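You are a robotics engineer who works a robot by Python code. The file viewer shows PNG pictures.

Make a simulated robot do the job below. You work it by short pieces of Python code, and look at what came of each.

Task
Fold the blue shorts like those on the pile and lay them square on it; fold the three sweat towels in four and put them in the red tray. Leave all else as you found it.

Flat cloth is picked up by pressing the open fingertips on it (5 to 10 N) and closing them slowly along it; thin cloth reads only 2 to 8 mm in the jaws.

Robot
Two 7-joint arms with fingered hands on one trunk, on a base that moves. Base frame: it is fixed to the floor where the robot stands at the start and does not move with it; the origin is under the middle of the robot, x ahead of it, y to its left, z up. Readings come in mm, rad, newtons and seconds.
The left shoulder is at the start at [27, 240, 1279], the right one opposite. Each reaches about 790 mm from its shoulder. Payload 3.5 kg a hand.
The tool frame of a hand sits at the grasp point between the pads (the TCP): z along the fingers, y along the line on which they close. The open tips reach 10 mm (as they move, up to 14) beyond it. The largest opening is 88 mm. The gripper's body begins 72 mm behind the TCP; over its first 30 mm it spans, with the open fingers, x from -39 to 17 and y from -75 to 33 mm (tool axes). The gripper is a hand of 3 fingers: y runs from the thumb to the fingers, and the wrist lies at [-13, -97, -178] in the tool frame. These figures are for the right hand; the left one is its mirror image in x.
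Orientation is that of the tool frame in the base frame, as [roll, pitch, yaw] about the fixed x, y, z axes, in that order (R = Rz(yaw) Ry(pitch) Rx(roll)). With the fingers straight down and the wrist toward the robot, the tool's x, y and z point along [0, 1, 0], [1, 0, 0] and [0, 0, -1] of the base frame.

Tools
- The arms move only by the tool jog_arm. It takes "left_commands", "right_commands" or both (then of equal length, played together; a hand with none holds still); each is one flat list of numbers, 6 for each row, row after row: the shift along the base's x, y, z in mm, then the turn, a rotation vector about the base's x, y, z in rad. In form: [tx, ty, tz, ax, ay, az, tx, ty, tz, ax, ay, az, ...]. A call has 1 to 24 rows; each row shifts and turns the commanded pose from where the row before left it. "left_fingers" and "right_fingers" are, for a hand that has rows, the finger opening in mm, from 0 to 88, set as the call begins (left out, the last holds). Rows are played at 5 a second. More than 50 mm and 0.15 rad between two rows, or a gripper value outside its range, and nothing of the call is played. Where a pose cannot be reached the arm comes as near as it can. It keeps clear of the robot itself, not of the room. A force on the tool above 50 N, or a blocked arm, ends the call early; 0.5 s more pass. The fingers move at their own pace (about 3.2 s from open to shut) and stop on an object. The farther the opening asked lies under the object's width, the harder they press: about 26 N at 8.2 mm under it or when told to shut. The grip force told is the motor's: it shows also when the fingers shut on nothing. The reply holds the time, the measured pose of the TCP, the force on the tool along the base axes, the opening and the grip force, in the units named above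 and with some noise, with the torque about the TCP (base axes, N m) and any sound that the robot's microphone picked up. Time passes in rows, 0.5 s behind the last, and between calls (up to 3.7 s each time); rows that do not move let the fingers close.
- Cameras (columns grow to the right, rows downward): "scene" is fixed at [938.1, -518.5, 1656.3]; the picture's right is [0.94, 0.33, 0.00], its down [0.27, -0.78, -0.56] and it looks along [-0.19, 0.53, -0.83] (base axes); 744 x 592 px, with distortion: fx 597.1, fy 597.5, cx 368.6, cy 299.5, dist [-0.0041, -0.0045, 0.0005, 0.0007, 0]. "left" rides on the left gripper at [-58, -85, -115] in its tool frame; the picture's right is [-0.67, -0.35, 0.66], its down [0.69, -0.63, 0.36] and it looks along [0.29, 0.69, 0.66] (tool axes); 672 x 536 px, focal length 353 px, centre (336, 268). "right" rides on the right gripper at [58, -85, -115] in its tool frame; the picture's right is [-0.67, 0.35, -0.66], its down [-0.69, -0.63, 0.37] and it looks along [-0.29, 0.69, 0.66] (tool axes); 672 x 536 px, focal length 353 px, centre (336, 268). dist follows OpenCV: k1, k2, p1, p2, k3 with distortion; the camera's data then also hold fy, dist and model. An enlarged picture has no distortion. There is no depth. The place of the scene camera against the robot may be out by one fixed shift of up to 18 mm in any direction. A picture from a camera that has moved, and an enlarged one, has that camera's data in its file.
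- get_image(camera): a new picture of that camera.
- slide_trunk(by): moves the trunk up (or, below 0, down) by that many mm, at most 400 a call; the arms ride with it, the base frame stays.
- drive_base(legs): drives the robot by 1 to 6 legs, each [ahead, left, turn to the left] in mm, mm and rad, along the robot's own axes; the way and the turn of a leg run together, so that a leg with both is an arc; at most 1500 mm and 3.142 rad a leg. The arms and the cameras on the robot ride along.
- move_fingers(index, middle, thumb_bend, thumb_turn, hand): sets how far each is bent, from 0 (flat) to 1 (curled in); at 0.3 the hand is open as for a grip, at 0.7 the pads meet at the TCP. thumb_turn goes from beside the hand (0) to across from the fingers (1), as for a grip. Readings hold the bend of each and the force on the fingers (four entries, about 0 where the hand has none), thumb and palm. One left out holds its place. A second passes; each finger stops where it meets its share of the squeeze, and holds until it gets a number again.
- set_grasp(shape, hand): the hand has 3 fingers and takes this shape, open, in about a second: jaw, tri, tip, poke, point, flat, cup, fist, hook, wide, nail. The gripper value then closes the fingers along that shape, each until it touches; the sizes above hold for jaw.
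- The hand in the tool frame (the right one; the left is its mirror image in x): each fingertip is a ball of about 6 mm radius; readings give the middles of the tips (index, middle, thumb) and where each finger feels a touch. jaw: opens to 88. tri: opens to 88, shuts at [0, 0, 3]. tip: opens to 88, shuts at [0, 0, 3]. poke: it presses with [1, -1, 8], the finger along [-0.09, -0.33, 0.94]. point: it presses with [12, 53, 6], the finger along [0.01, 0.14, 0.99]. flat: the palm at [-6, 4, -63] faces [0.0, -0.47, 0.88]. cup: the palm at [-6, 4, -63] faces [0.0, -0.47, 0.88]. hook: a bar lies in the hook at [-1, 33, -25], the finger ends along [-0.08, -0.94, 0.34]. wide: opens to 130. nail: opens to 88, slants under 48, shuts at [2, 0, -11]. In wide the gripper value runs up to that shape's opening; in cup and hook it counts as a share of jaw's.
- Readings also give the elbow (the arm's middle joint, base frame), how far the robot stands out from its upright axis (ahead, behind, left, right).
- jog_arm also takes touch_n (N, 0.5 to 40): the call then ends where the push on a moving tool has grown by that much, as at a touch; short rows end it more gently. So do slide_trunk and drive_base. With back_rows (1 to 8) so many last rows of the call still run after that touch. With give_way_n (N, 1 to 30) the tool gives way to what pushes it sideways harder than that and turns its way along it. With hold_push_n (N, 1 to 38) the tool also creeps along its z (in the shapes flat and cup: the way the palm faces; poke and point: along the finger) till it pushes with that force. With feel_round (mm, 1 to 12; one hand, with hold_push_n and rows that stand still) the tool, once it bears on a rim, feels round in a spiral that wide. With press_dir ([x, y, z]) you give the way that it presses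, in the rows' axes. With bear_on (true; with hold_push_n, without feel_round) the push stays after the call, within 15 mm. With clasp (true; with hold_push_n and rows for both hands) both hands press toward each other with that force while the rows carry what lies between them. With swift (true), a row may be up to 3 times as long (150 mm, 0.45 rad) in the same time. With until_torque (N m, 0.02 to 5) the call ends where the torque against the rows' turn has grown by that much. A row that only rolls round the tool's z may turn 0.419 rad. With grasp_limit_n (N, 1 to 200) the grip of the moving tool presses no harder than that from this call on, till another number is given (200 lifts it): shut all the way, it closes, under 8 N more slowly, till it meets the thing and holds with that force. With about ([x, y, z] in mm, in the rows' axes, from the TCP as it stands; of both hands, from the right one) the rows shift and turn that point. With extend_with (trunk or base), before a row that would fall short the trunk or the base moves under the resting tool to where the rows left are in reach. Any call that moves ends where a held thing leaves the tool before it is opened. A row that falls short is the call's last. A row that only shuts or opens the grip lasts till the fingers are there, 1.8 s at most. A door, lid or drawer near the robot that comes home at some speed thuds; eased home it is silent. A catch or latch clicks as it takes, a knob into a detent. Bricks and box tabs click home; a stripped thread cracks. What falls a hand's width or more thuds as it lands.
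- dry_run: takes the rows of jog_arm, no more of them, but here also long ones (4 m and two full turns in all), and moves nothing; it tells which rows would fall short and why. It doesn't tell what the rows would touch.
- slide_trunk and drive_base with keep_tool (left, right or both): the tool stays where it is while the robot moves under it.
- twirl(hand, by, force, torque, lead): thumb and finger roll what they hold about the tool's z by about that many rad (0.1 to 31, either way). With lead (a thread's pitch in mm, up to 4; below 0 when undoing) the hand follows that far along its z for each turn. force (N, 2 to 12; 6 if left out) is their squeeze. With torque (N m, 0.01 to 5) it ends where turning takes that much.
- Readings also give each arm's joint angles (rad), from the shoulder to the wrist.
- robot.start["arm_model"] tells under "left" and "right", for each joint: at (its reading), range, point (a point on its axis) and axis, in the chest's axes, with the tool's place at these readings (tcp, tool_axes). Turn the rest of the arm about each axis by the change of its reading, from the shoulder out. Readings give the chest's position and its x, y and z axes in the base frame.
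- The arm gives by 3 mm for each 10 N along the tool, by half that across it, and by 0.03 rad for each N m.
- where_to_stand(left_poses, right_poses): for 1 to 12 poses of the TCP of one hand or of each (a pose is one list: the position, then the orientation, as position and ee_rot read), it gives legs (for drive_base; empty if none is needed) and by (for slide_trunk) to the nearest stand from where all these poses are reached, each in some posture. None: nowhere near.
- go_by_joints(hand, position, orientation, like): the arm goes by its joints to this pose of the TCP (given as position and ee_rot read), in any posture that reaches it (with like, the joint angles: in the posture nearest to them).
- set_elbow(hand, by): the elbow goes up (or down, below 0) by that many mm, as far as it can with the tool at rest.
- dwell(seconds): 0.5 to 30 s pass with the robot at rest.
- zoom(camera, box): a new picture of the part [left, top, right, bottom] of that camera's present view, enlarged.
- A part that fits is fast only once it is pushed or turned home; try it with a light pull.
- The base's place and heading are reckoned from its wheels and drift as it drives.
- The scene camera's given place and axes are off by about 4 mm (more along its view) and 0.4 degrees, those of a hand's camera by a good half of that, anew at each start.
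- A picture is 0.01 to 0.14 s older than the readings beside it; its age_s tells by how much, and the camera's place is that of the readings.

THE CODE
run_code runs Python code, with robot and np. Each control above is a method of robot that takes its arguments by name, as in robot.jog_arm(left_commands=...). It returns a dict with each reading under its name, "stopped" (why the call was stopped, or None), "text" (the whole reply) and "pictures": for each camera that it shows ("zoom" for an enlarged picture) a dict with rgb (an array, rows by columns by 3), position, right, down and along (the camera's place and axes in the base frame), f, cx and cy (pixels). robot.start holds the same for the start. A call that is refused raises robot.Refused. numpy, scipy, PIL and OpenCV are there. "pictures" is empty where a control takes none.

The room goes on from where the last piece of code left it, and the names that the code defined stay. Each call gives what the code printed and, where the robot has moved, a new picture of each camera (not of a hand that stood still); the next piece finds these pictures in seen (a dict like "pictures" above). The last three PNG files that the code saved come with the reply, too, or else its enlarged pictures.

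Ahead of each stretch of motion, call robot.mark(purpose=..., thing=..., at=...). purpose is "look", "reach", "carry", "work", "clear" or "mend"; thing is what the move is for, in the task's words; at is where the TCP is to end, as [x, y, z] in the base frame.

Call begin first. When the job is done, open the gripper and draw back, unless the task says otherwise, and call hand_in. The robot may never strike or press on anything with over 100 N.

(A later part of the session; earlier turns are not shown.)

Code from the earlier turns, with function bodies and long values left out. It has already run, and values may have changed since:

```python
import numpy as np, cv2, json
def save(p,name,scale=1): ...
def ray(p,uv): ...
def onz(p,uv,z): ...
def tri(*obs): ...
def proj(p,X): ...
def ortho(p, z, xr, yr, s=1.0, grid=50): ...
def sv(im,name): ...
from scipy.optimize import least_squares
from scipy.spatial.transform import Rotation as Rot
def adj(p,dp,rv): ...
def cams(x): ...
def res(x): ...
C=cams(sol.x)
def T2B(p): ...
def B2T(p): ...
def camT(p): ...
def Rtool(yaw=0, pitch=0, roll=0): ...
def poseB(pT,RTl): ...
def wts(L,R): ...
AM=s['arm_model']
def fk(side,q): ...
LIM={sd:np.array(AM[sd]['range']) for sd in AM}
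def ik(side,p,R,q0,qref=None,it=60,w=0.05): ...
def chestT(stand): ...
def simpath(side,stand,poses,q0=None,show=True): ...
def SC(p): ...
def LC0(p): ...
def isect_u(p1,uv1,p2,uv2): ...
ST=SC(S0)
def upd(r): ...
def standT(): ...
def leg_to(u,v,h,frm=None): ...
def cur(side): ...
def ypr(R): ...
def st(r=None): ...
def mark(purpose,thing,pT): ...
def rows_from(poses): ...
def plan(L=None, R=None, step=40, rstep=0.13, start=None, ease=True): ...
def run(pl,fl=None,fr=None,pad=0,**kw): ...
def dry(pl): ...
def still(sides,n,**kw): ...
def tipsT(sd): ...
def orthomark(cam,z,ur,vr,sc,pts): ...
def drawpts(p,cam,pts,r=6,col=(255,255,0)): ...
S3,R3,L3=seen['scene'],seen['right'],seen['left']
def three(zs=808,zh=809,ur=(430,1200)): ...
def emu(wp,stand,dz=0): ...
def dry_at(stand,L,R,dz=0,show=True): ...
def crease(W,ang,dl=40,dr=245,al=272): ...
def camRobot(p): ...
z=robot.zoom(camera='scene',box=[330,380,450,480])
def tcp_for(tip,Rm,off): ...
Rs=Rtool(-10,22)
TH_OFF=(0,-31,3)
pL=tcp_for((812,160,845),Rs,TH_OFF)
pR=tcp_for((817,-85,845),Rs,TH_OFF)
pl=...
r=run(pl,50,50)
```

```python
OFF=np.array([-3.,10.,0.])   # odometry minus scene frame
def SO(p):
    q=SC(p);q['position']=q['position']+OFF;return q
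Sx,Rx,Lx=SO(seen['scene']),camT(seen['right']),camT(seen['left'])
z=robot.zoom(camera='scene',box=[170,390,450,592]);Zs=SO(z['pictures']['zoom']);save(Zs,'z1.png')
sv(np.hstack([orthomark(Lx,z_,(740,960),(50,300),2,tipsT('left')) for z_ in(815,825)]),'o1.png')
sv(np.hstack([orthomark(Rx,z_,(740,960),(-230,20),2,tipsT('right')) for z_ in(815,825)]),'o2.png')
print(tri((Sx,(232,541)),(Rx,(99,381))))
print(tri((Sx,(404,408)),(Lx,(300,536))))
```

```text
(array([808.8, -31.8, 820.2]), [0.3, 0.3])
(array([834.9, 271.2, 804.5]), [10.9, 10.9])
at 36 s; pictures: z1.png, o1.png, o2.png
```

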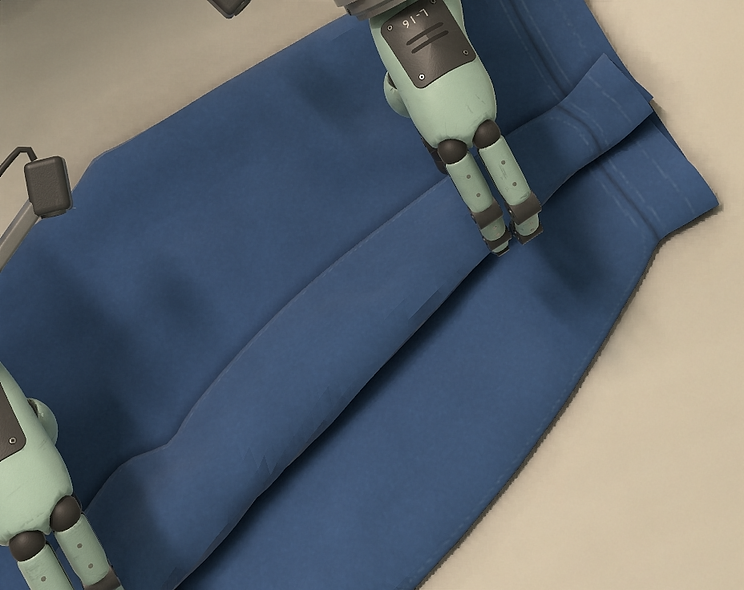

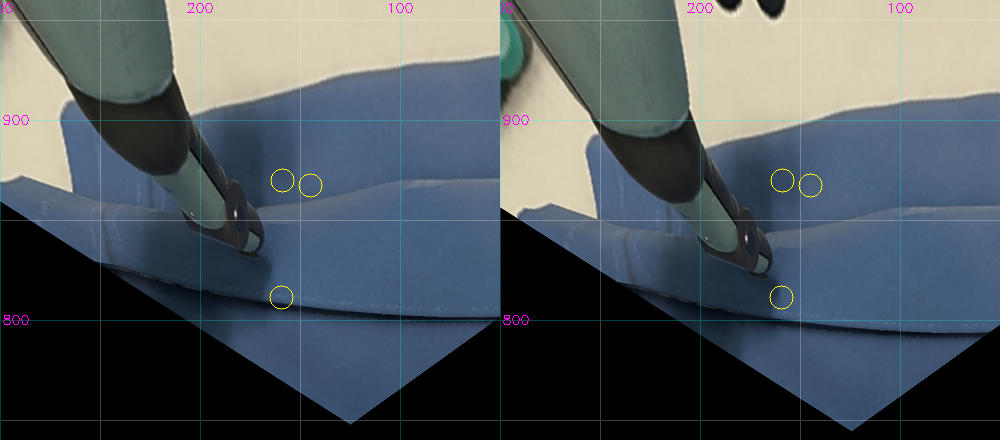

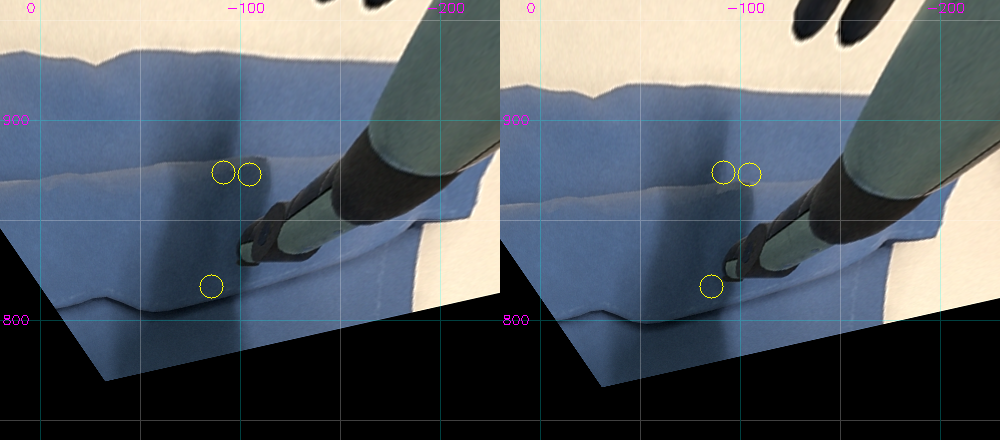

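```python
n_=np.array([0.985,-0.174,0])
aL=tcp_for((792,163,815.5),Rs,TH_OFF);aR=tcp_for((796,-82,815.5),Rs,TH_OFF)
pl=plan([(aL+[0,0,12],Rs),(aL+3*n_,Rs),(aL+55*n_,Rs)],[(aR+[0,0,12],Rs),(aR+3*n_,Rs),(aR+55*n_,Rs)],step=11)
mark('mend','blue shorts',aL+55*n_)
r=run(pl);st(r);print(tipsT('left').round(1),tipsT('right').round(1))
```

```text
stopped: None t 38.2
stand [344.5  -4.   -6.2] chest [ 3.410e+02 -1.000e+00  1.207e+03]
left [873.5 148.6 830.5] [-10.1  22.4  -0.2] F [ 0.8 -0.3  0. ] gap 49.6 grip 0.0 ff [0.0, 0.0, 0.1, 0.0, 0.0, 0.1] elb [463. 313. 919.] q [ 0.14  0.32 -0.26  1.85  0.23 -0.96  0.67]
right [876.6 -96.  830.5] [-10.   22.    0.2] F [-0.7  0.8  0.1] gap 50.2 grip 0.0 ff [0.1, 0.1, 0.0, 0.0, 0.0, 0.0] elb [ 578. -328. 1010.] q [ 0.85  0.4  -1.19  1.55  0.26 -1.53  1.98]
[[901.7 138.4 839.2]
 [904.3 152.3 839.1]
 [845.9 153.3 816.4]] [[ 906.1  -96.6  837.4]
 [ 905.2 -109.6  839. ]
 [ 849.2  -90.7  815.8]]
at 38 s; pictures: scene, right, left
```

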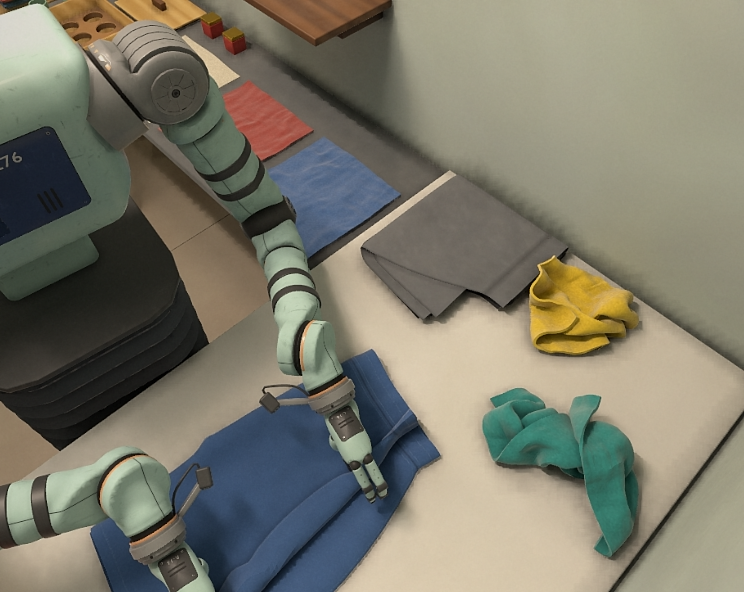

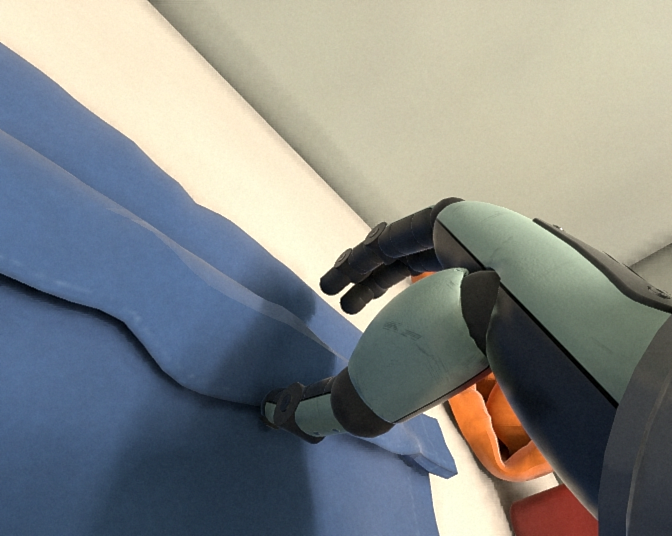

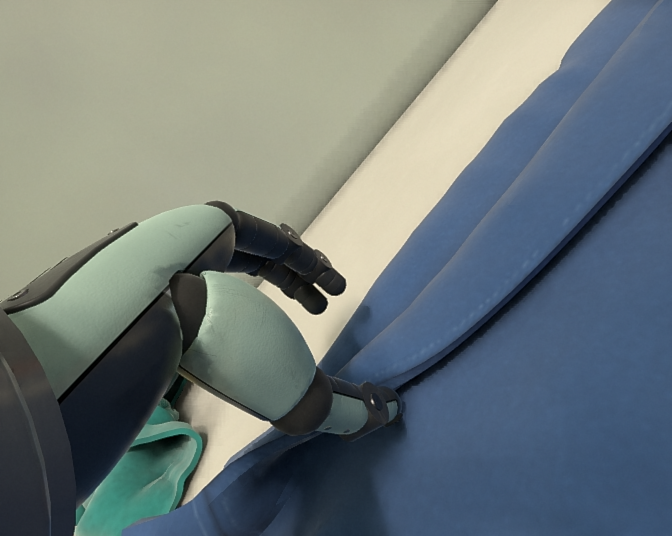

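```python
pl=plan([(aL+100*n_,Rs),(aL+142*n_+[0,0,3],Rs)],[(aR+105*n_,Rs),(aR+155*n_+[0,0,3],Rs)],step=14)
mark('mend','blue shorts',aL+142*n_)
r=run(pl);st(r)
```

```text
stopped: None t 40.5
stand [344.5  -4.   -6.2] chest [ 3.420e+02 -1.000e+00  1.207e+03]
left [959.1 133.2 832.4] [-10.2  21.9   0.1] F [ 1.5 -0.9 -0.8] gap 49.6 grip 0.1 ff [0.0, 0.1, 0.0, 0.1, 0.0, 0.0] elb [544. 290. 940.] q [ 0.41  0.3  -0.25  1.52  0.26 -0.9   0.64]
right [ 977.  -113.4  832.6] [-9.9 22.1 -0.1] F [-0.1 -0.5  0.4] gap 51.6 grip 0.0 ff [0.0, 0.1, 0.0, 0.1, 0.1, 0.0] elb [ 621. -289. 1050.] q [ 1.05  0.3  -1.21  1.08  0.28 -1.15  1.84]
at 40 s; pictures: scene, right, left
```

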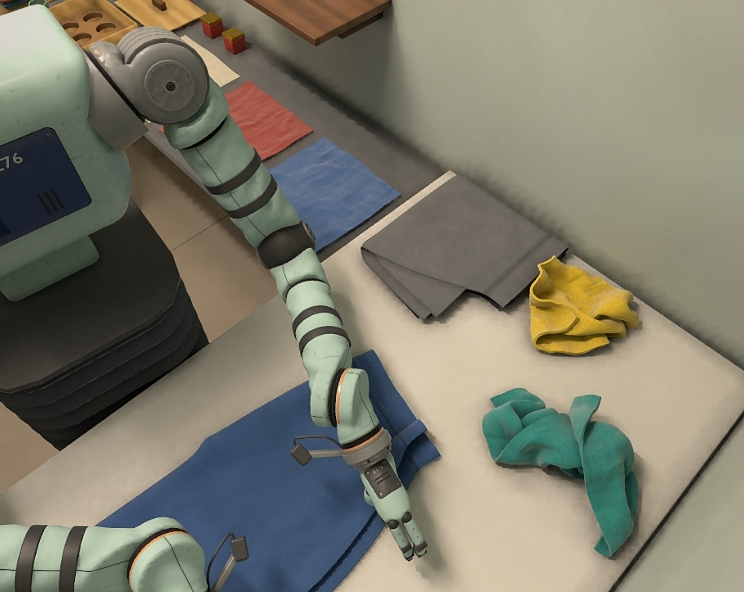

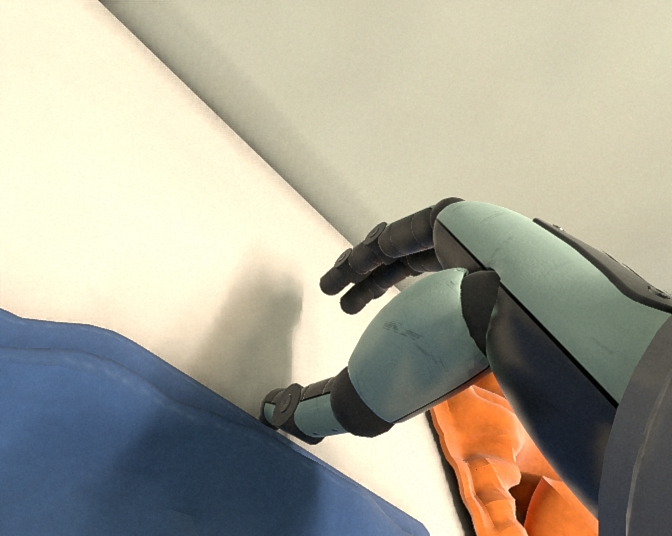

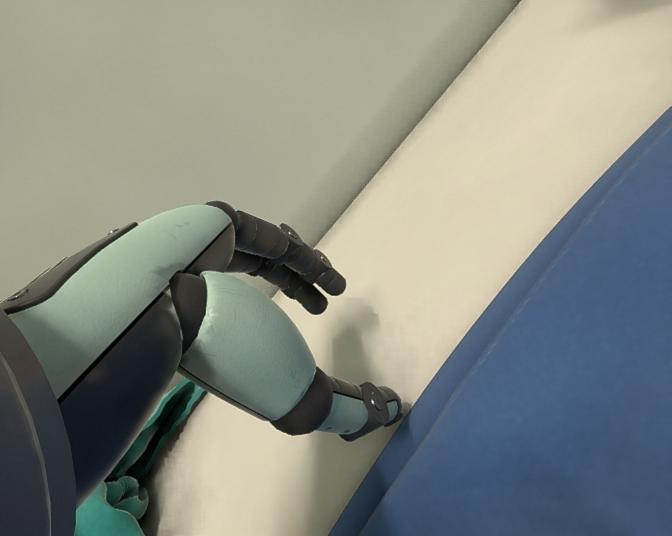

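```python
z=robot.zoom(camera='scene',box=[360,380,470,500]);Zs=SO(z['pictures']['zoom']);save(Zs,'z1.png',1.3)
sv(ortho(SO(seen['scene']),816,(620,1000),(-200,350),2.0),'o1.png')
```

```text
at 40 s; pictures: z1.png, o1.png
```

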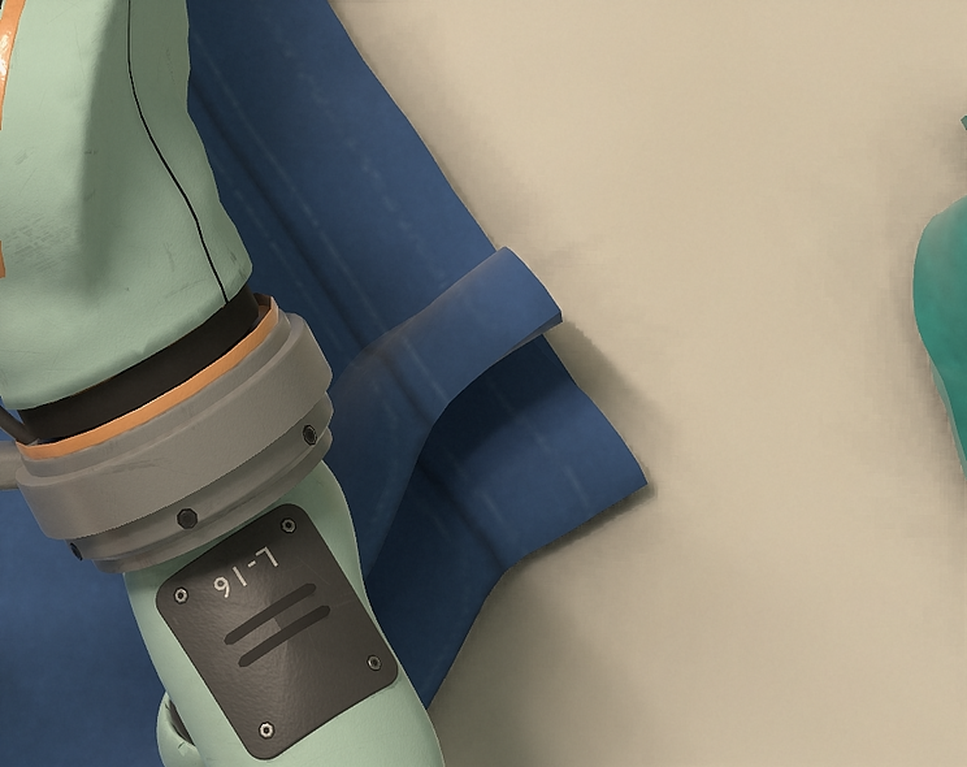

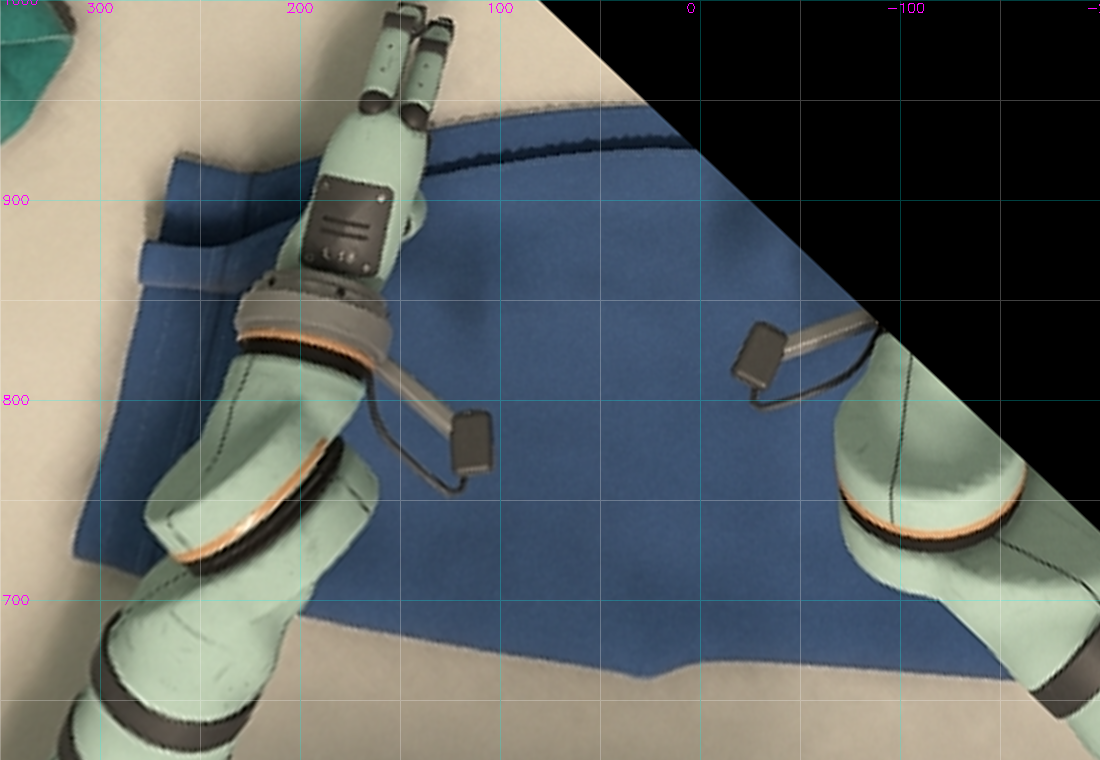

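```python
R0T=camT(C['R'])
print('bench leg foot',onz(R0T,(6,341),0).round(),onz(R0T,(24,339),0).round(),'top',onz(R0T,(16,200),740).round(),onz(R0T,(67,197),740).round())
print('other leg',onz(ST,(131,218),0).round(),onz(ST,(47,50),740).round())
print('right wall floor',onz(camT(R3),(222,534),0).round(),onz(camT(R3),(283,365),0).round())
print('table leg',onz(camT(R3),(222,465),0).round())
print('left wall floor',onz(ST,(105,122),0).round())
def swivel_ik(side,c,Rc,p,R,sw,q0):
    # sw: elbow angle from straight down, outward, degrees
    sg=1 if side=='left' else -1
    pl_,Rl=Rc.T@(np.array(p,float)-c),Rc.T@R
    def f(q):
        pp,RR,pts,_=fk(side,q);Sx_,E,W=pts[1],pts[3],pts[5]
        a=(W-Sx_)/np.linalg.norm(W-Sx_);d=np.array([0,0,-1.]);d=d-a*(a@d);d/=np.linalg.norm(d);o=np.cross(a,d)*sg
        return np.r_[(pp-pl_)/100,Rot.from_matrix(Rl@RR.T).as_rotvec()*2,0.2*(np.arctan2((E-Sx_)@o,(E-Sx_)@d)-np.radians(sw))]
    lo,hi=LIM[side][:,0]+0.05,LIM[side][:,1]-0.05
    so=least_squares(f,np.clip(q0,lo+1e-3,hi-1e-3),bounds=(lo,hi),max_nfev=40)
    pp,RR,pts,_=fk(side,so.x)
    return so.x,np.linalg.norm(pp-pl_),(Rc@pts.T).T+c,np.degrees(so.fun[-1]/0.2)+sw
def boxd(P,lo,hi): return np.linalg.norm(np.maximum(0,np.maximum(np.array(lo)-P,P-np.array(hi))),axis=-1)
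def shelfd(pts):
    P=np.vstack([np.linspace(pts[1],pts[3],15),np.linspace(pts[3],pts[5],15)])
    return min(boxd(P,(-600,553,1058),(330,760,1082)).min(),boxd(P,(280,620,1025),(315,760,1060)).min())
def chk(side,stand,wp,sw):
    c,Rc=chestT(stand);c=c+Rc@np.array([15,0,0]);q=np.array(AM[side]['at']);o=[]
    for p,R in wp:
        q,e,pts,sa=swivel_ik(side,c,Rc,p,R,sw,q);o.append(f"e{e:.0f} d{np.linalg.norm(pts[5]-pts[1]):.0f} sh{shelfd(pts):.0f} sw{sa:.0f} E{pts[3].round().astype(int)}")
    print(side,stand,sw,' | '.join(o))
LP=[((785,663,1075),Rtool(10,30,15)),((685,663,980),Rtool(10,38,15)),((582,663,850),Rtool(10,45,15))]
RP=[((785,470,1075),Rtool(20,30,20)),((685,470,980),Rtool(20,38,20)),((582,470,850),Rtool(20,45,20))]
for stand in[(320,100,30,-70),(320,100,30,-130),(320,100,42,-130),(320,60,35,-130)]:
    for sw in(10,40):chk('left',stand,LP,sw)
    chk('right',stand,RP,45)
```

```text
bench leg foot [461. 372.   0.] [493. 363.   0.] top [443. 346. 740.] [485. 345. 740.]
other leg [-635.  365.    0.] [-559.  338.  740.]
right wall floor [ 443. -570.    0.] [ 883. -548.    0.]
table leg [ 568. -497.    0.]
left wall floor [-1194.   572.     0.]
left (320, 100, 30, -70) 10 e0 d469 sh106 sw10 E[ 411  488 1019] | e0 d415 sh101 sw10 E[300 443 937] | e0 d442 sh143 sw10 E[217 374 910]
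left (320, 100, 30, -70) 40 e0 d469 sh28 sw40 E[ 364  558 1058] | e0 d415 sh50 sw40 E[243 524 981] | e0 d443 sh128 sw40 E[155 448 942]
right (320, 100, 30, -70) 45 e0 d464 sh395 sw45 E[ 684   80 1060] | e0 d461 sh301 sw45 E[ 632   72 1003] | e0 d531 sh288 sw45 E[549  87 973]
left (320, 100, 30, -130) 10 e0 d467 sh112 sw10 E[430 501 989] | e0 d396 sh120 sw10 E[318 463 892] | e0 d403 sh148 sw10 E[217 381 851]
left (320, 100, 30, -130) 40 e0 d466 sh37 sw40 E[ 379  568 1029] | e0 d397 sh76 sw40 E[254 543 939] | e0 d404 sh137 sw40 E[147 458 890]
right (320, 100, 30, -130) 45 e0 d460 sh395 sw45 E[ 692   96 1030] | e0 d443 sh301 sw45 E[642  86 962] | e0 d498 sh288 sw45 E[570  87 921]
left (320, 100, 42, -130) 10 e0 d514 sh107 sw10 E[ 409  483 1025] | e0 d440 sh109 sw10 E[306 456 913] | e0 d437 sh147 sw10 E[206 388 859]
left (320, 100, 42, -130) 40 e0 d513 sh41 sw40 E[ 369  538 1056] | e0 d440 sh66 sw40 E[250 530 955] | e0 d437 sh136 sw40 E[145 462 895]
right (320, 100, 42, -130) 45 e0 d414 sh395 sw45 E[ 729  116 1012] | e0 d404 sh301 sw45 E[676 107 948] | e0 d471 sh288 sw45 E[606 109 910]
left (320, 60, 35, -130) 10 e0 d509 sh125 sw10 E[ 419  470 1021] | e0 d441 sh116 sw10 E[318 440 914] | e0 d443 sh147 sw10 E[226 371 861]
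left (320, 60, 35, -130) 40 e0 d509 sh53 sw40 E[ 374  524 1054] | e0 d441 sh68 sw40 E[256 508 956] | e0 d444 sh138 sw40 E[159 437 898]
right (320, 60, 35, -130) 45 e0 d478 sh395 sw45 E[ 694   91 1039] | e0 d465 sh301 sw45 E[643  83 972] | e0 d521 sh288 sw45 E[565  85 933]
at 40 s; pictures: none, as the robot has not moved
```

```python
a=(710,40);b=(899,0)
for stand in[(310,-150,30),(315,-170,28),(315,-190,32)]:
  for yl,yr in[(66,82),(74,88)]:
    print(yl,yr,end=' ')
    dry_at(stand,[((800,150,900),Rtool(35,10)),((*a,885),Rtool(yl)),((*a,812),Rtool(yl)),((*a,920),Rtool(yl)),((a[0]+10,a[1]+40,1020),Rtool(yl-10,15)),((730,130,1090),Rtool(45,25,10))],
               [((920,0,900),Rtool(45,10)),((*b,885),Rtool(yr)),((*b,812),Rtool(yr)),((*b,920),Rtool(yr)),((b[0]-10,b[1]+10,1020),Rtool(yr-10,15)),((870,0,1090),Rtool(55,25,10))])
```

```text
66 82 (310, -150, 30) 0 every row is in reach
74 88 (310, -150, 30) 0 every row is in reach
66 82 (315, -170, 28) 0 every row is in reach
74 88 (315, -170, 28) 0 every row is in reach
66 82 (315, -190, 32) 0 every row is in reach
74 88 (315, -190, 32) 0 every row is in reach
at 40 s; pictures: scene
```

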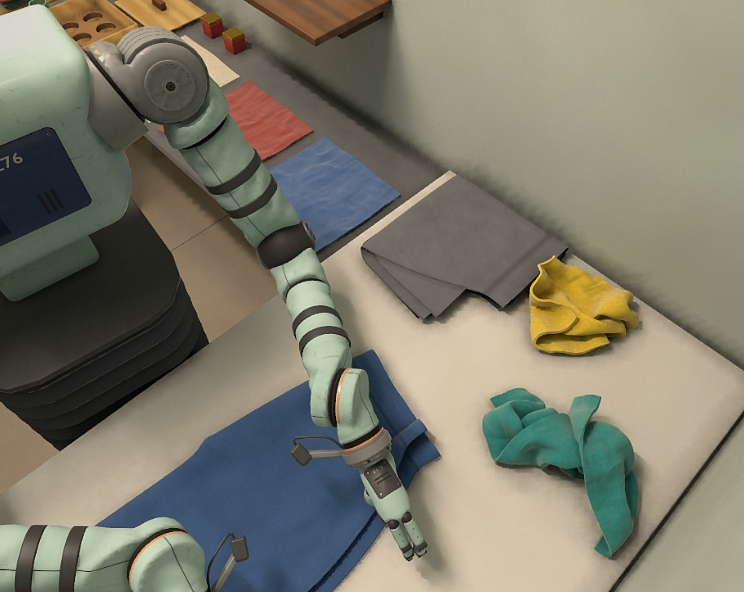

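```python
stand3=(312,-160,30)
Lw=emu([((710,40,885),Rtool(74))],stand3);Rw=emu([((899,0,885),Rtool(88))],stand3)
print(Lw[0][0],Rw[0][0])
pL,_=cur('left');pR,_=cur('right')
pl=plan([(pL+[-15,-10,45],Rtool(-4,18)),Lw[0]],[(pR+[-5,-10,45],Rtool(-2,18)),Rw[0]],step=42)
dry(pl)
mark('reach','blue shorts',(710,40,885))
r=run(pl,70,70);st(r)
r=robot.drive_base(legs=[leg_to(*stand3)]);st(r)
```

```text
[783.75520414 -77.95890297 885.        ] [ 912.54595121 -221.95176207  885.        ]
10 rows: every row is in reach
left fingertips at the last pose, as now bent (base frame): [[696.0, -423.0, 882.0], [693.0, -409.0, 882.0], [634.0, -430.0, 882.0]]
right fingertips at the last pose, as now bent (base frame): [[738.0, -593.0, 881.0], [745.0, -605.0, 882.0], [684.0, -624.0, 882.0]]
stopped: None t 45.4
stand [344.5  -4.   -6.2] chest [ 342.   -4. 1206.]
left [783.7 -77.8 884.7] [37.9 -0.2  0.1] F [ 0.8 -0.9 -0.1] gap 69.9 grip 0.1 ff [0.1, 0.0, 0.0, 0.1, 0.0, 0.0] elb [ 687.   78. 1268.] q [ 1.95  0.07 -2.09  1.48  1.92 -1.48  3.02]
right [ 912.5 -224.1  884.8] [51.6  0.1 -0.1] F [-0.7  0.5  0.9] gap 72.5 grip 0.1 ff [0.1, 0.1, 0.0, 0.0, 0.1, 0.1] elb [ 611. -419. 1161.] q [ 1.27  0.85 -1.41  1.23  2.07 -0.76 -0.39]
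stopped: None t 47.7
stand [ 310.4 -156.3   30.1] chest [ 313. -158. 1206.]
left [712.3  45.  884.9] [74.4 -0.3  0.1] F [ 0.7 -1.6 -1.2] gap 69.9 grip 0.0 ff [0.1, 0.0, 0.0, 0.0, 0.1, 0.0] elb [ 541.  112. 1268.] q [ 1.95  0.08 -2.09  1.48  1.92 -1.48  3.02]
right [902.4   3.1 884.9] [88.   0.  -0.1] F [-1.1 -1.   0. ] gap 72.5 grip 0.0 ff [0.0, 0.0, 0.0, 0.1, 0.1, 0.0] elb [ 776. -333. 1161.] q [ 1.27  0.85 -1.41  1.23  2.07 -0.76 -0.39]
at 48 s; pictures: scene, right, left
```

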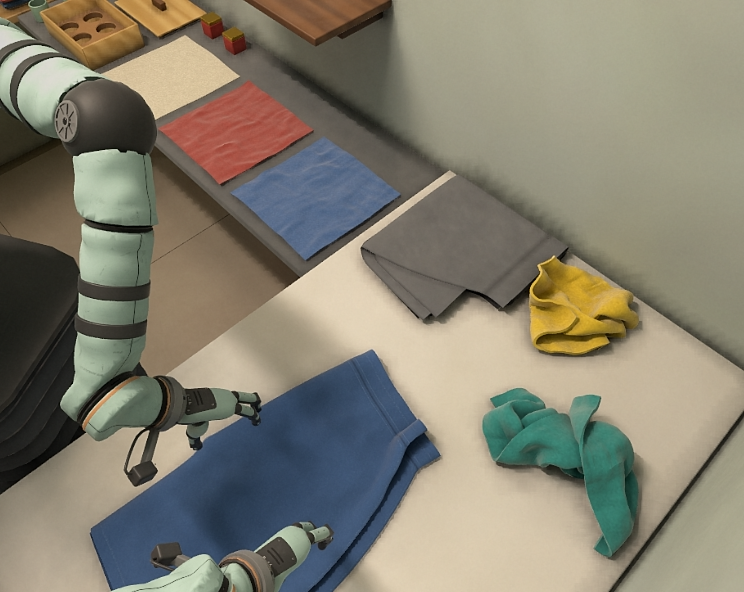

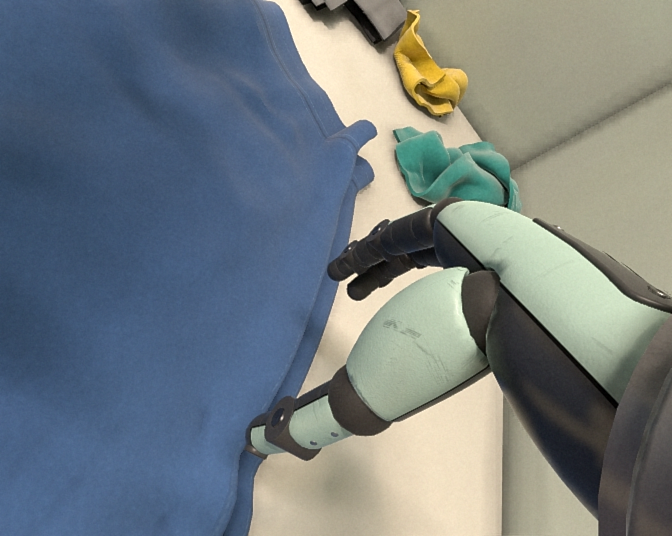

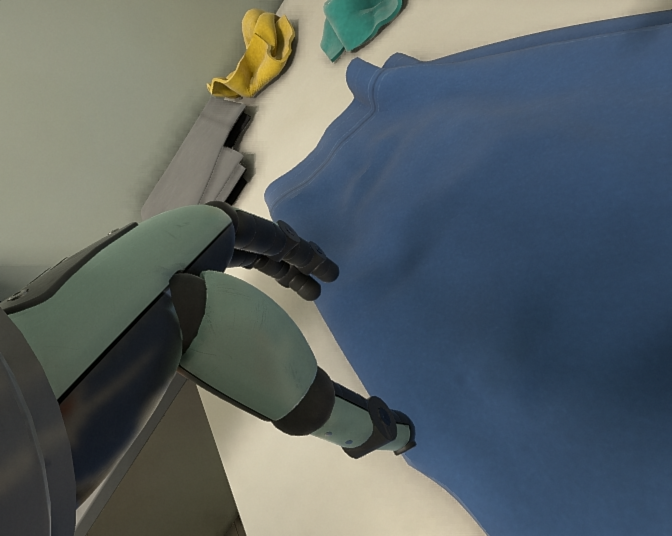

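```python
Sx,Rx,Lx=SO(seen['scene']),camT(seen['right']),camT(seen['left'])
tp=np.vstack([tipsT('left'),tipsT('right')])
sv(np.hstack([orthomark(c_,814,(620,1000),(-120,350),1.2,tp) for c_ in(Sx,Lx,Rx)]),'o1.png')
z=robot.zoom(camera='scene',box=[170,370,350,560]);Zs=SO(z['pictures']['zoom']);sv(cv2.resize(drawpts(Zs,Zs,tp),None,fx=1.5,fy=1.5),'z1.png')
```

```text
at 48 s; pictures: o1.png, z1.png
```

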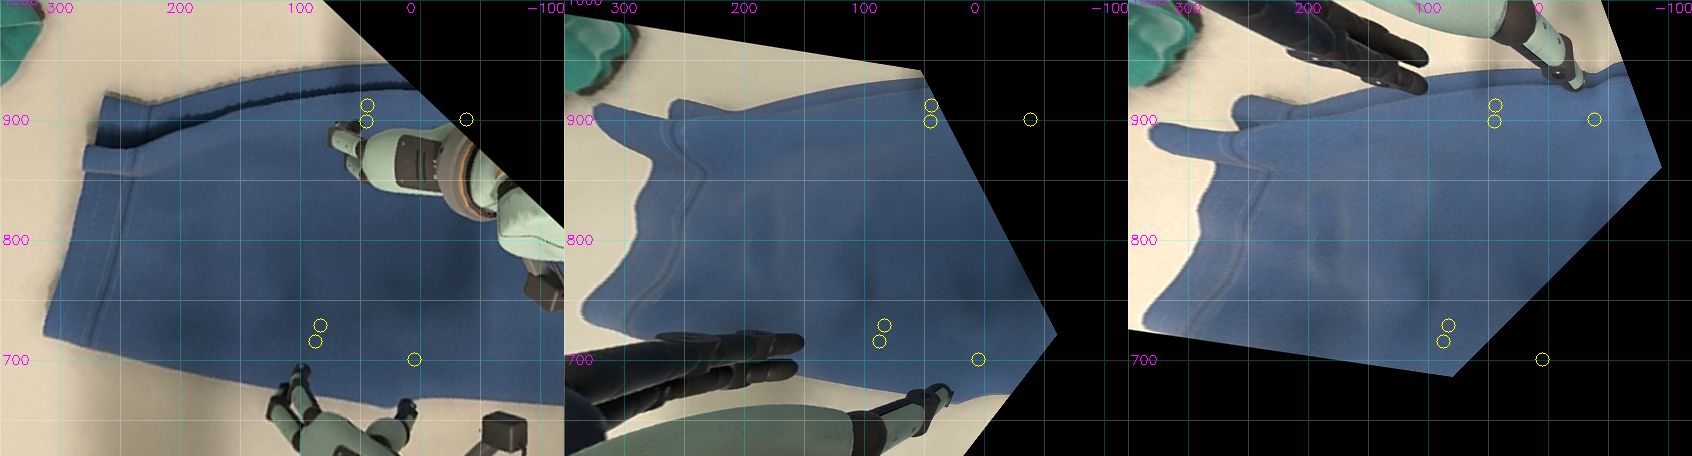

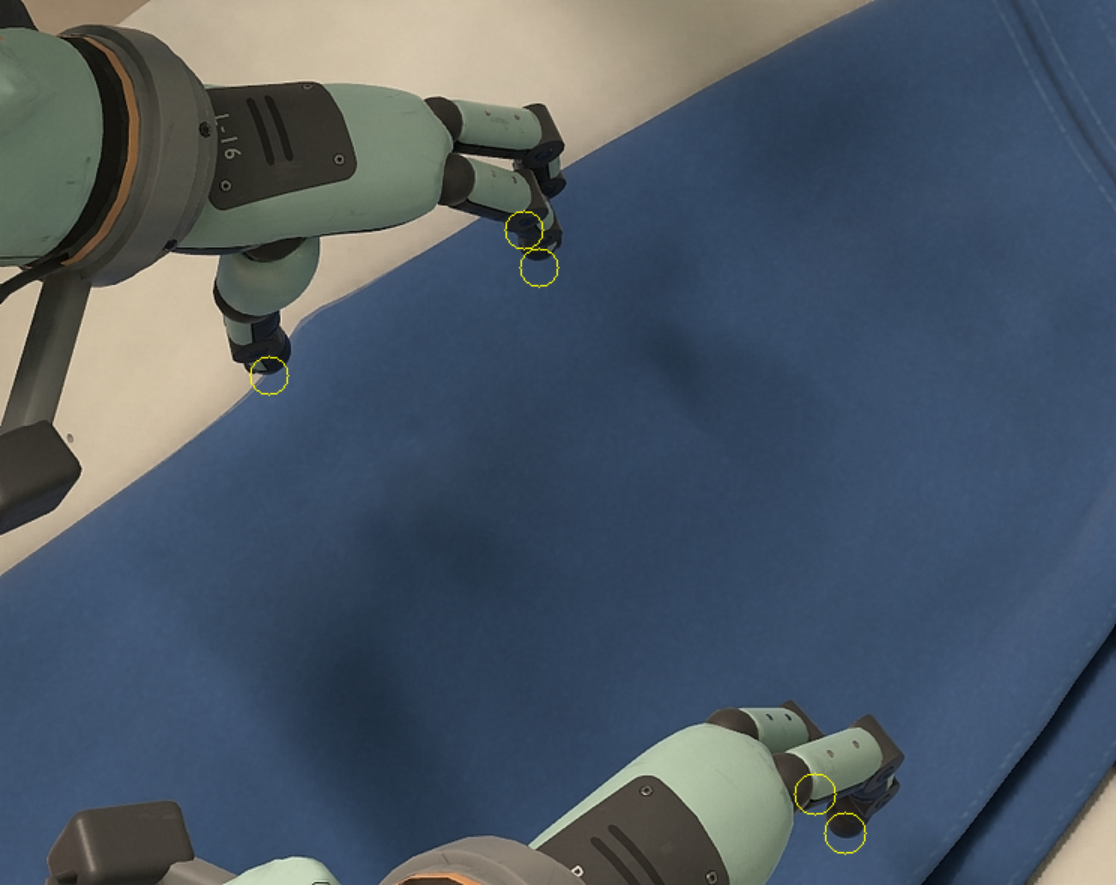

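```python
OFF=np.array([1.,6.,0.])
pl=plan([((713,36,840),Rtool(74)),((713,35,817),Rtool(74))],[((898,-4,840),Rtool(86)),((898,-4,817),Rtool(86))],step=22)
dry(pl)
mark('reach','blue shorts',(713,35,812))
r=run(pl);st(r)
r=still(['left','right'],5,hold_push_n=7);st(r)
```

```text
5 rows: every row is in reach
left fingertips at the last pose, as now bent (base frame): [[683.0, -265.0, 814.0], [672.0, -256.0, 814.0], [623.0, -323.0, 814.0]]
right fingertips at the last pose, as now bent (base frame): [[815.0, -371.0, 813.0], [827.0, -378.0, 815.0], [777.0, -445.0, 814.0]]
stopped: None t 49.8
stand [ 310.3 -156.2   30.1] chest [ 313. -159. 1206.]
left [713.3  34.2 817.8] [73.9  0.2  0. ] F [ 0.2  0.  -1.2] gap 69.9 grip 0.1 ff [0.1, 0.0, 0.0, 0.0, 0.1, 0.1] elb [ 546.   90. 1212.] q [ 1.81 -0.06 -2.18  1.31  1.85 -1.42  3.02]
right [896.8  -4.1 817.4] [86.1 -0.2 -0.1] F [-0.5 -1.4  1. ] gap 64.1 grip 1.8 ff [0.0, 0.0, 0.0, 0.1, 0.1, 0.1] elb [ 766. -326. 1120.] q [ 1.15  0.76 -1.4   1.13  2.   -0.66 -0.46]
stopped: None t 51.3
stand [ 310.3 -156.2   30.1] chest [ 311. -160. 1206.]
left [713.3  34.  813.1] [73.9  0.4  0. ] F [-1.3  0.7  7.3] gap 69.9 grip 0.0 ff [0.0, 0.1, 0.0, 0.0, 0.0, 0.0] elb [ 546.   88. 1206.] q [ 1.79 -0.07 -2.18  1.29  1.84 -1.42  3.01]
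right [896.7  -3.3 813.9] [86.1  0.2 -0.2] F [-0.7 -0.4  6.1] gap 64.1 grip 0.3 ff [0.0, 0.1, 0.1, 0.0, 0.0, 0.1] elb [ 764. -324. 1115.] q [ 1.14  0.75 -1.39  1.11  2.01 -0.66 -0.48]
at 51 s; pictures: scene, right, left
```

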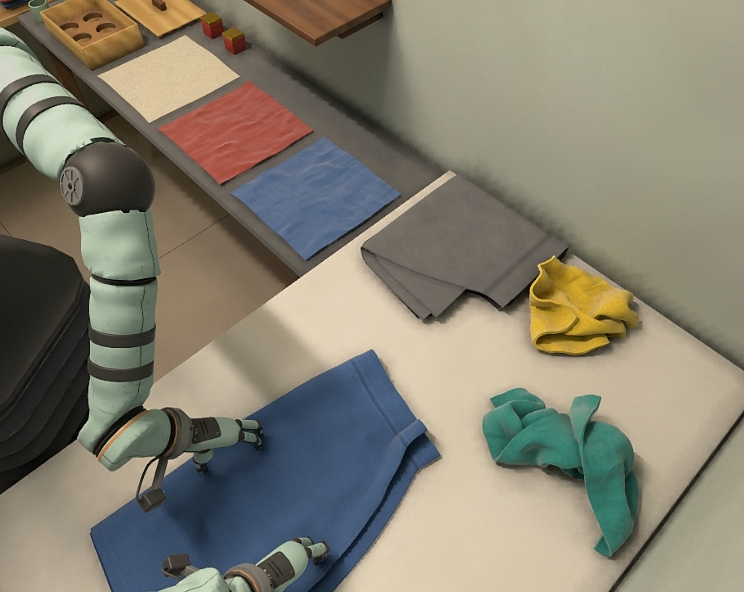

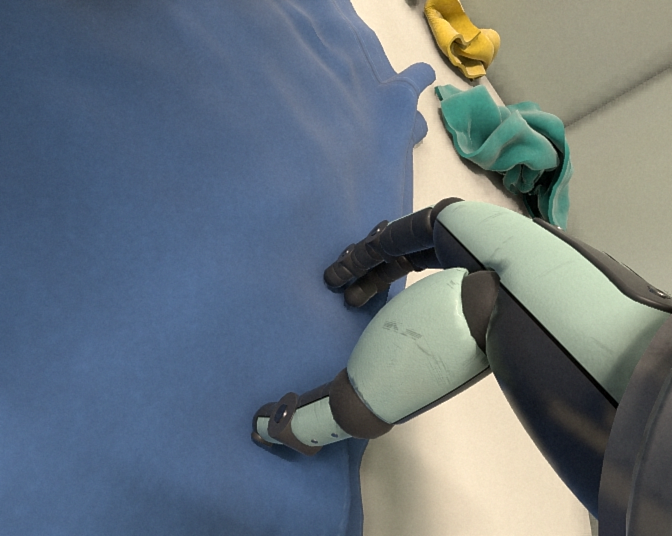

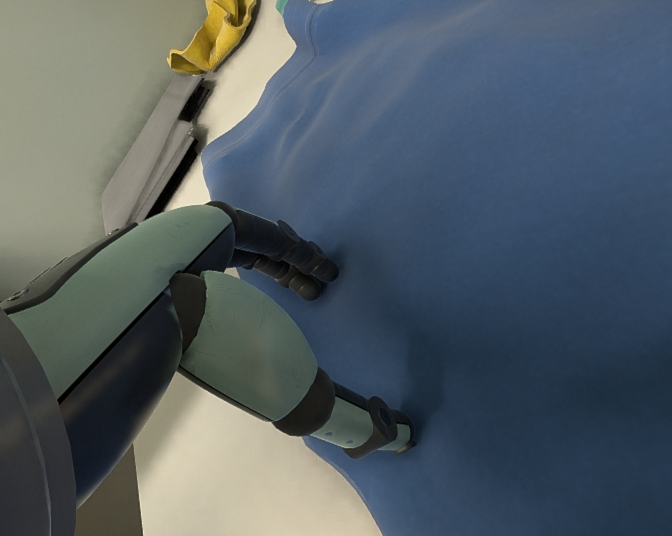

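```python
r=still(['left','right'],13,hold_push_n=7,left_fingers=0,right_fingers=0);st(r)
pL,RL=cur('left');pR,RR=cur('right')
pl=plan([(pL+[0,0,55],RL)],[(pR+[0,0,55],RR)],step=14)
mark('work','blue shorts',pL+[0,0,55])
r=run(pl);st(r)
z=robot.zoom(camera='scene',box=[170,400,400,592]);save(z['pictures']['zoom'],'z1.png',1.4)
```

```text
stopped: None t 58.0
stand [ 310.3 -156.2   30.1] chest [ 312. -159. 1206.]
left [714.2  35.1 816. ] [73.9  0.4 -0.2] F [4.1 0.8 7.2] gap 0.0 grip 25.9 ff [0.0, 0.0, 0.0, 0.0, 0.0, 0.1] elb [ 546.   90. 1209.] q [ 1.8  -0.06 -2.18  1.3   1.84 -1.42  3.01]
right [896.6  -2.5 815.4] [86.2  0.2 -0.1] F [-4.7  0.5  7.8] gap 8.7 grip 25.7 ff [0.0, 0.0, 0.0, 0.0, 0.0, 0.1] elb [ 765. -324. 1115.] q [ 1.14  0.75 -1.38  1.11  2.01 -0.66 -0.48]
stopped: None t 59.4
stand [ 310.3 -156.2   30.1] chest [ 313. -159. 1206.]
left [713.1  33.7 868.2] [73.9  0.2  0. ] F [ 1.2  0.8 -0.9] gap 0.0 grip 25.8 ff [0.1, 0.1, 0.0, 0.0, 0.0, 0.1] elb [ 545.   98. 1256.] q [ 1.93  0.02 -2.12  1.44  1.92 -1.46  3.02]
right [896.7  -3.8 867. ] [86.2  0.  -0.1] F [-1.2  0.3 -0.7] gap 7.8 grip 25.9 ff [0.0, 0.1, 0.0, 0.0, 0.0, 0.0] elb [ 774. -340. 1150.] q [ 1.23  0.85 -1.4   1.26  1.98 -0.71 -0.32]
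at 60 s; pictures: scene, right, left, z1.png
```

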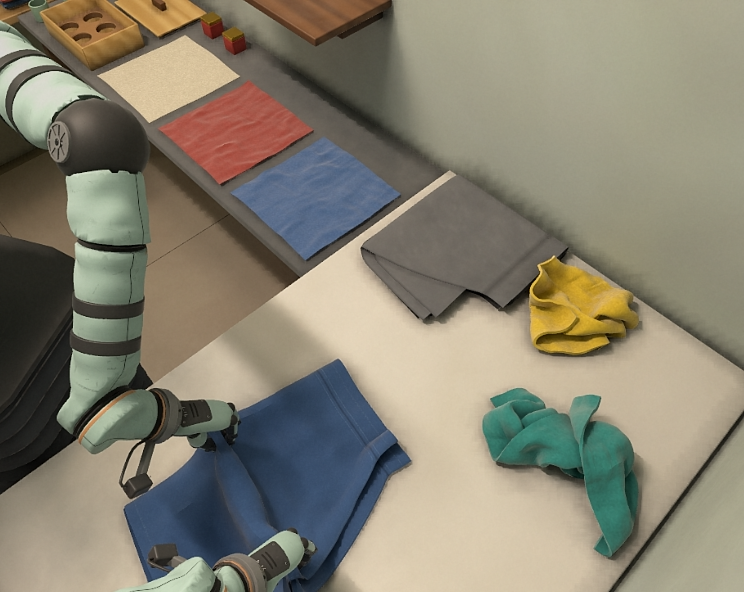

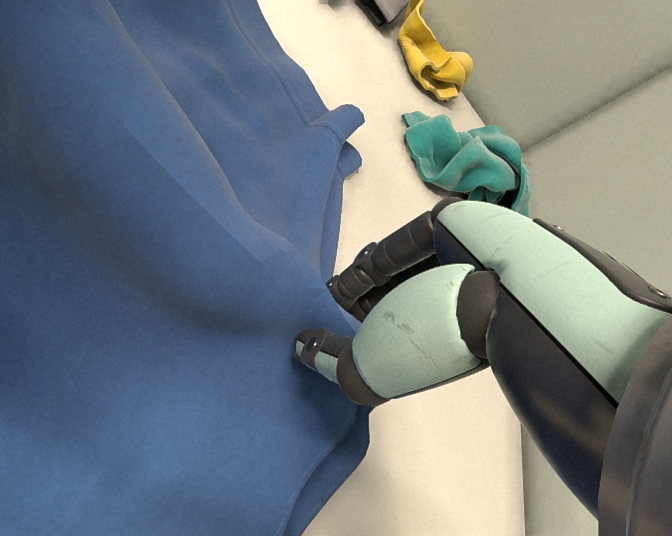

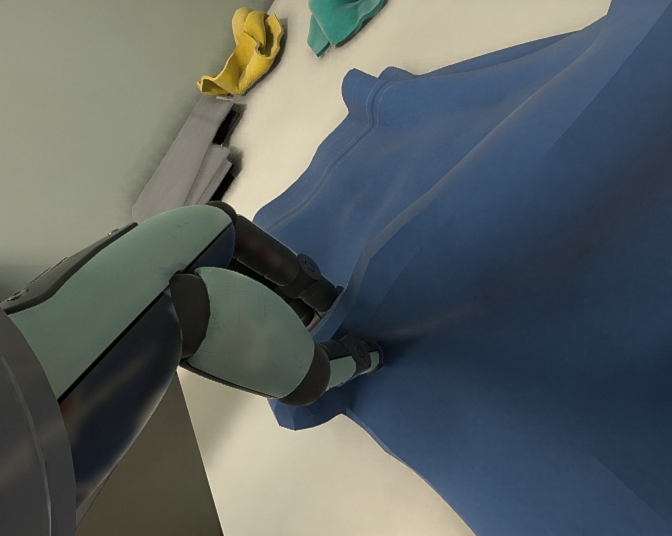

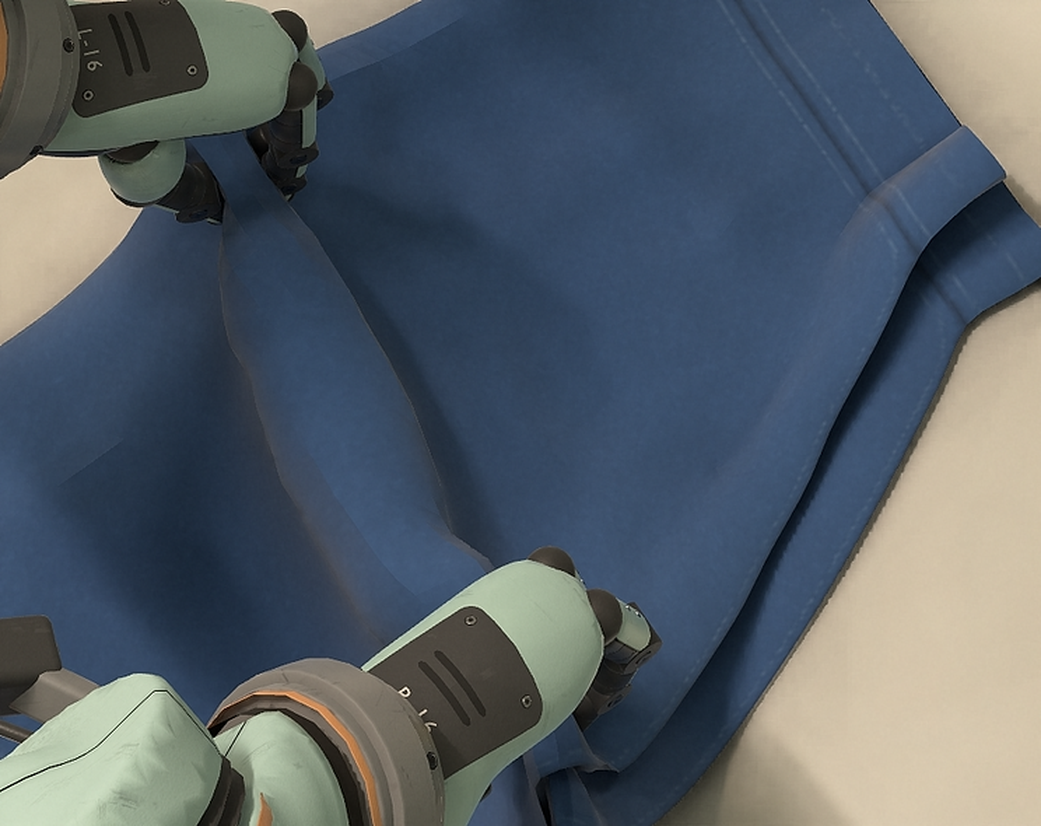

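```python
stand4=(320,60,35)
pL,RL=cur('left');pR,RR=cur('right');D=np.linalg.norm((pR-pL)[:2]);print(D)
def pair(c,ang,z):
    d=np.array([np.cos(np.radians(ang)),np.sin(np.radians(ang)),0]);c=np.array([c[0],c[1],z]);return c-d*D/2,c+d*D/2
cL,cR=pair((735,550),-90,1120)
eL=emu([(cL,Rtool(8,28,10))],stand4)[0];eR=emu([(cR,Rtool(18,28,10))],stand4)[0]
print(eL[0],ypr(eL[1]),eR[0],ypr(eR[1]))
c0=(pL+pR)/2;ce=(eL[0]+eR[0])/2
p1=pair(c0,-11.5,975);p2=pair(c0+[0,0,0],-14,1085);p3=pair((c0+ce)/2+[10,-10,0],-55,1118)
L=[(p1[0],Rtool(70,6)),(p2[0],Rtool(64,14)),(p3[0],Rtool(33,23,5)),eL]
R=[(p1[1],Rtool(84,4)),(p2[1],Rtool(80,10)),(p3[1],Rtool(46,20,5)),eR]
plc=plan(L,R,step=32,rstep=0.11);dry(plc)
LP=[((785,663,1075),Rtool(8,30,12)),((685,663,980),Rtool(8,38,12)),((582,663,850),Rtool(8,45,12))]
RP=[((785,476,1075),Rtool(18,30,10)),((685,476,980),Rtool(18,38,10)),((582,476,850),Rtool(18,45,10))]
k={'left_commands':rows_from([cur('left')]+L+emu(LP,stand4)),'right_commands':rows_from([cur('right')]+R+emu(RP,stand4))}
print(robot.dry_run(**k)['text'])
```

```text
187.40995171014822
[ 773.26000777  390.29029348 1120.        ] [ 3.1 28.  10. ] [ 757.39153994  203.5533616  1120.        ] [13.1 28.  10. ]
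20 rows: every row is in reach
left fingertips at the last pose, as now bent (base frame): [[870.0, -7.0, 1117.0], [873.0, 7.0, 1119.0], [857.0, 0.0, 1112.0]]
right fingertips at the last pose, as now bent (base frame): [[778.0, -159.0, 1123.0], [776.0, -171.0, 1121.0], [764.0, -158.0, 1118.0]]
right hand would fall short: row 7 (row 7: the arm would meet the robot's body; short by 61.0 mm and 0.052 rad; no clear posture reaches the last pose from here; it does with the base 0.0 mm ahead and 100.0 to the left; it does with the tool turned by [0.297, 0.297, 0.314] rad about the base axes; with extend_with the robot looks for a place from which the rows are in reach)
left fingertips at the last pose, as now bent (base frame): [[750.0, 89.0, 849.0], [753.0, 103.0, 850.0], [740.0, 96.0, 840.0]]
right fingertips at the last pose, as now bent (base frame): [[658.0, -61.0, 855.0], [656.0, -74.0, 854.0], [645.0, -60.0, 847.0]]
at 60 s; pictures: scene
```

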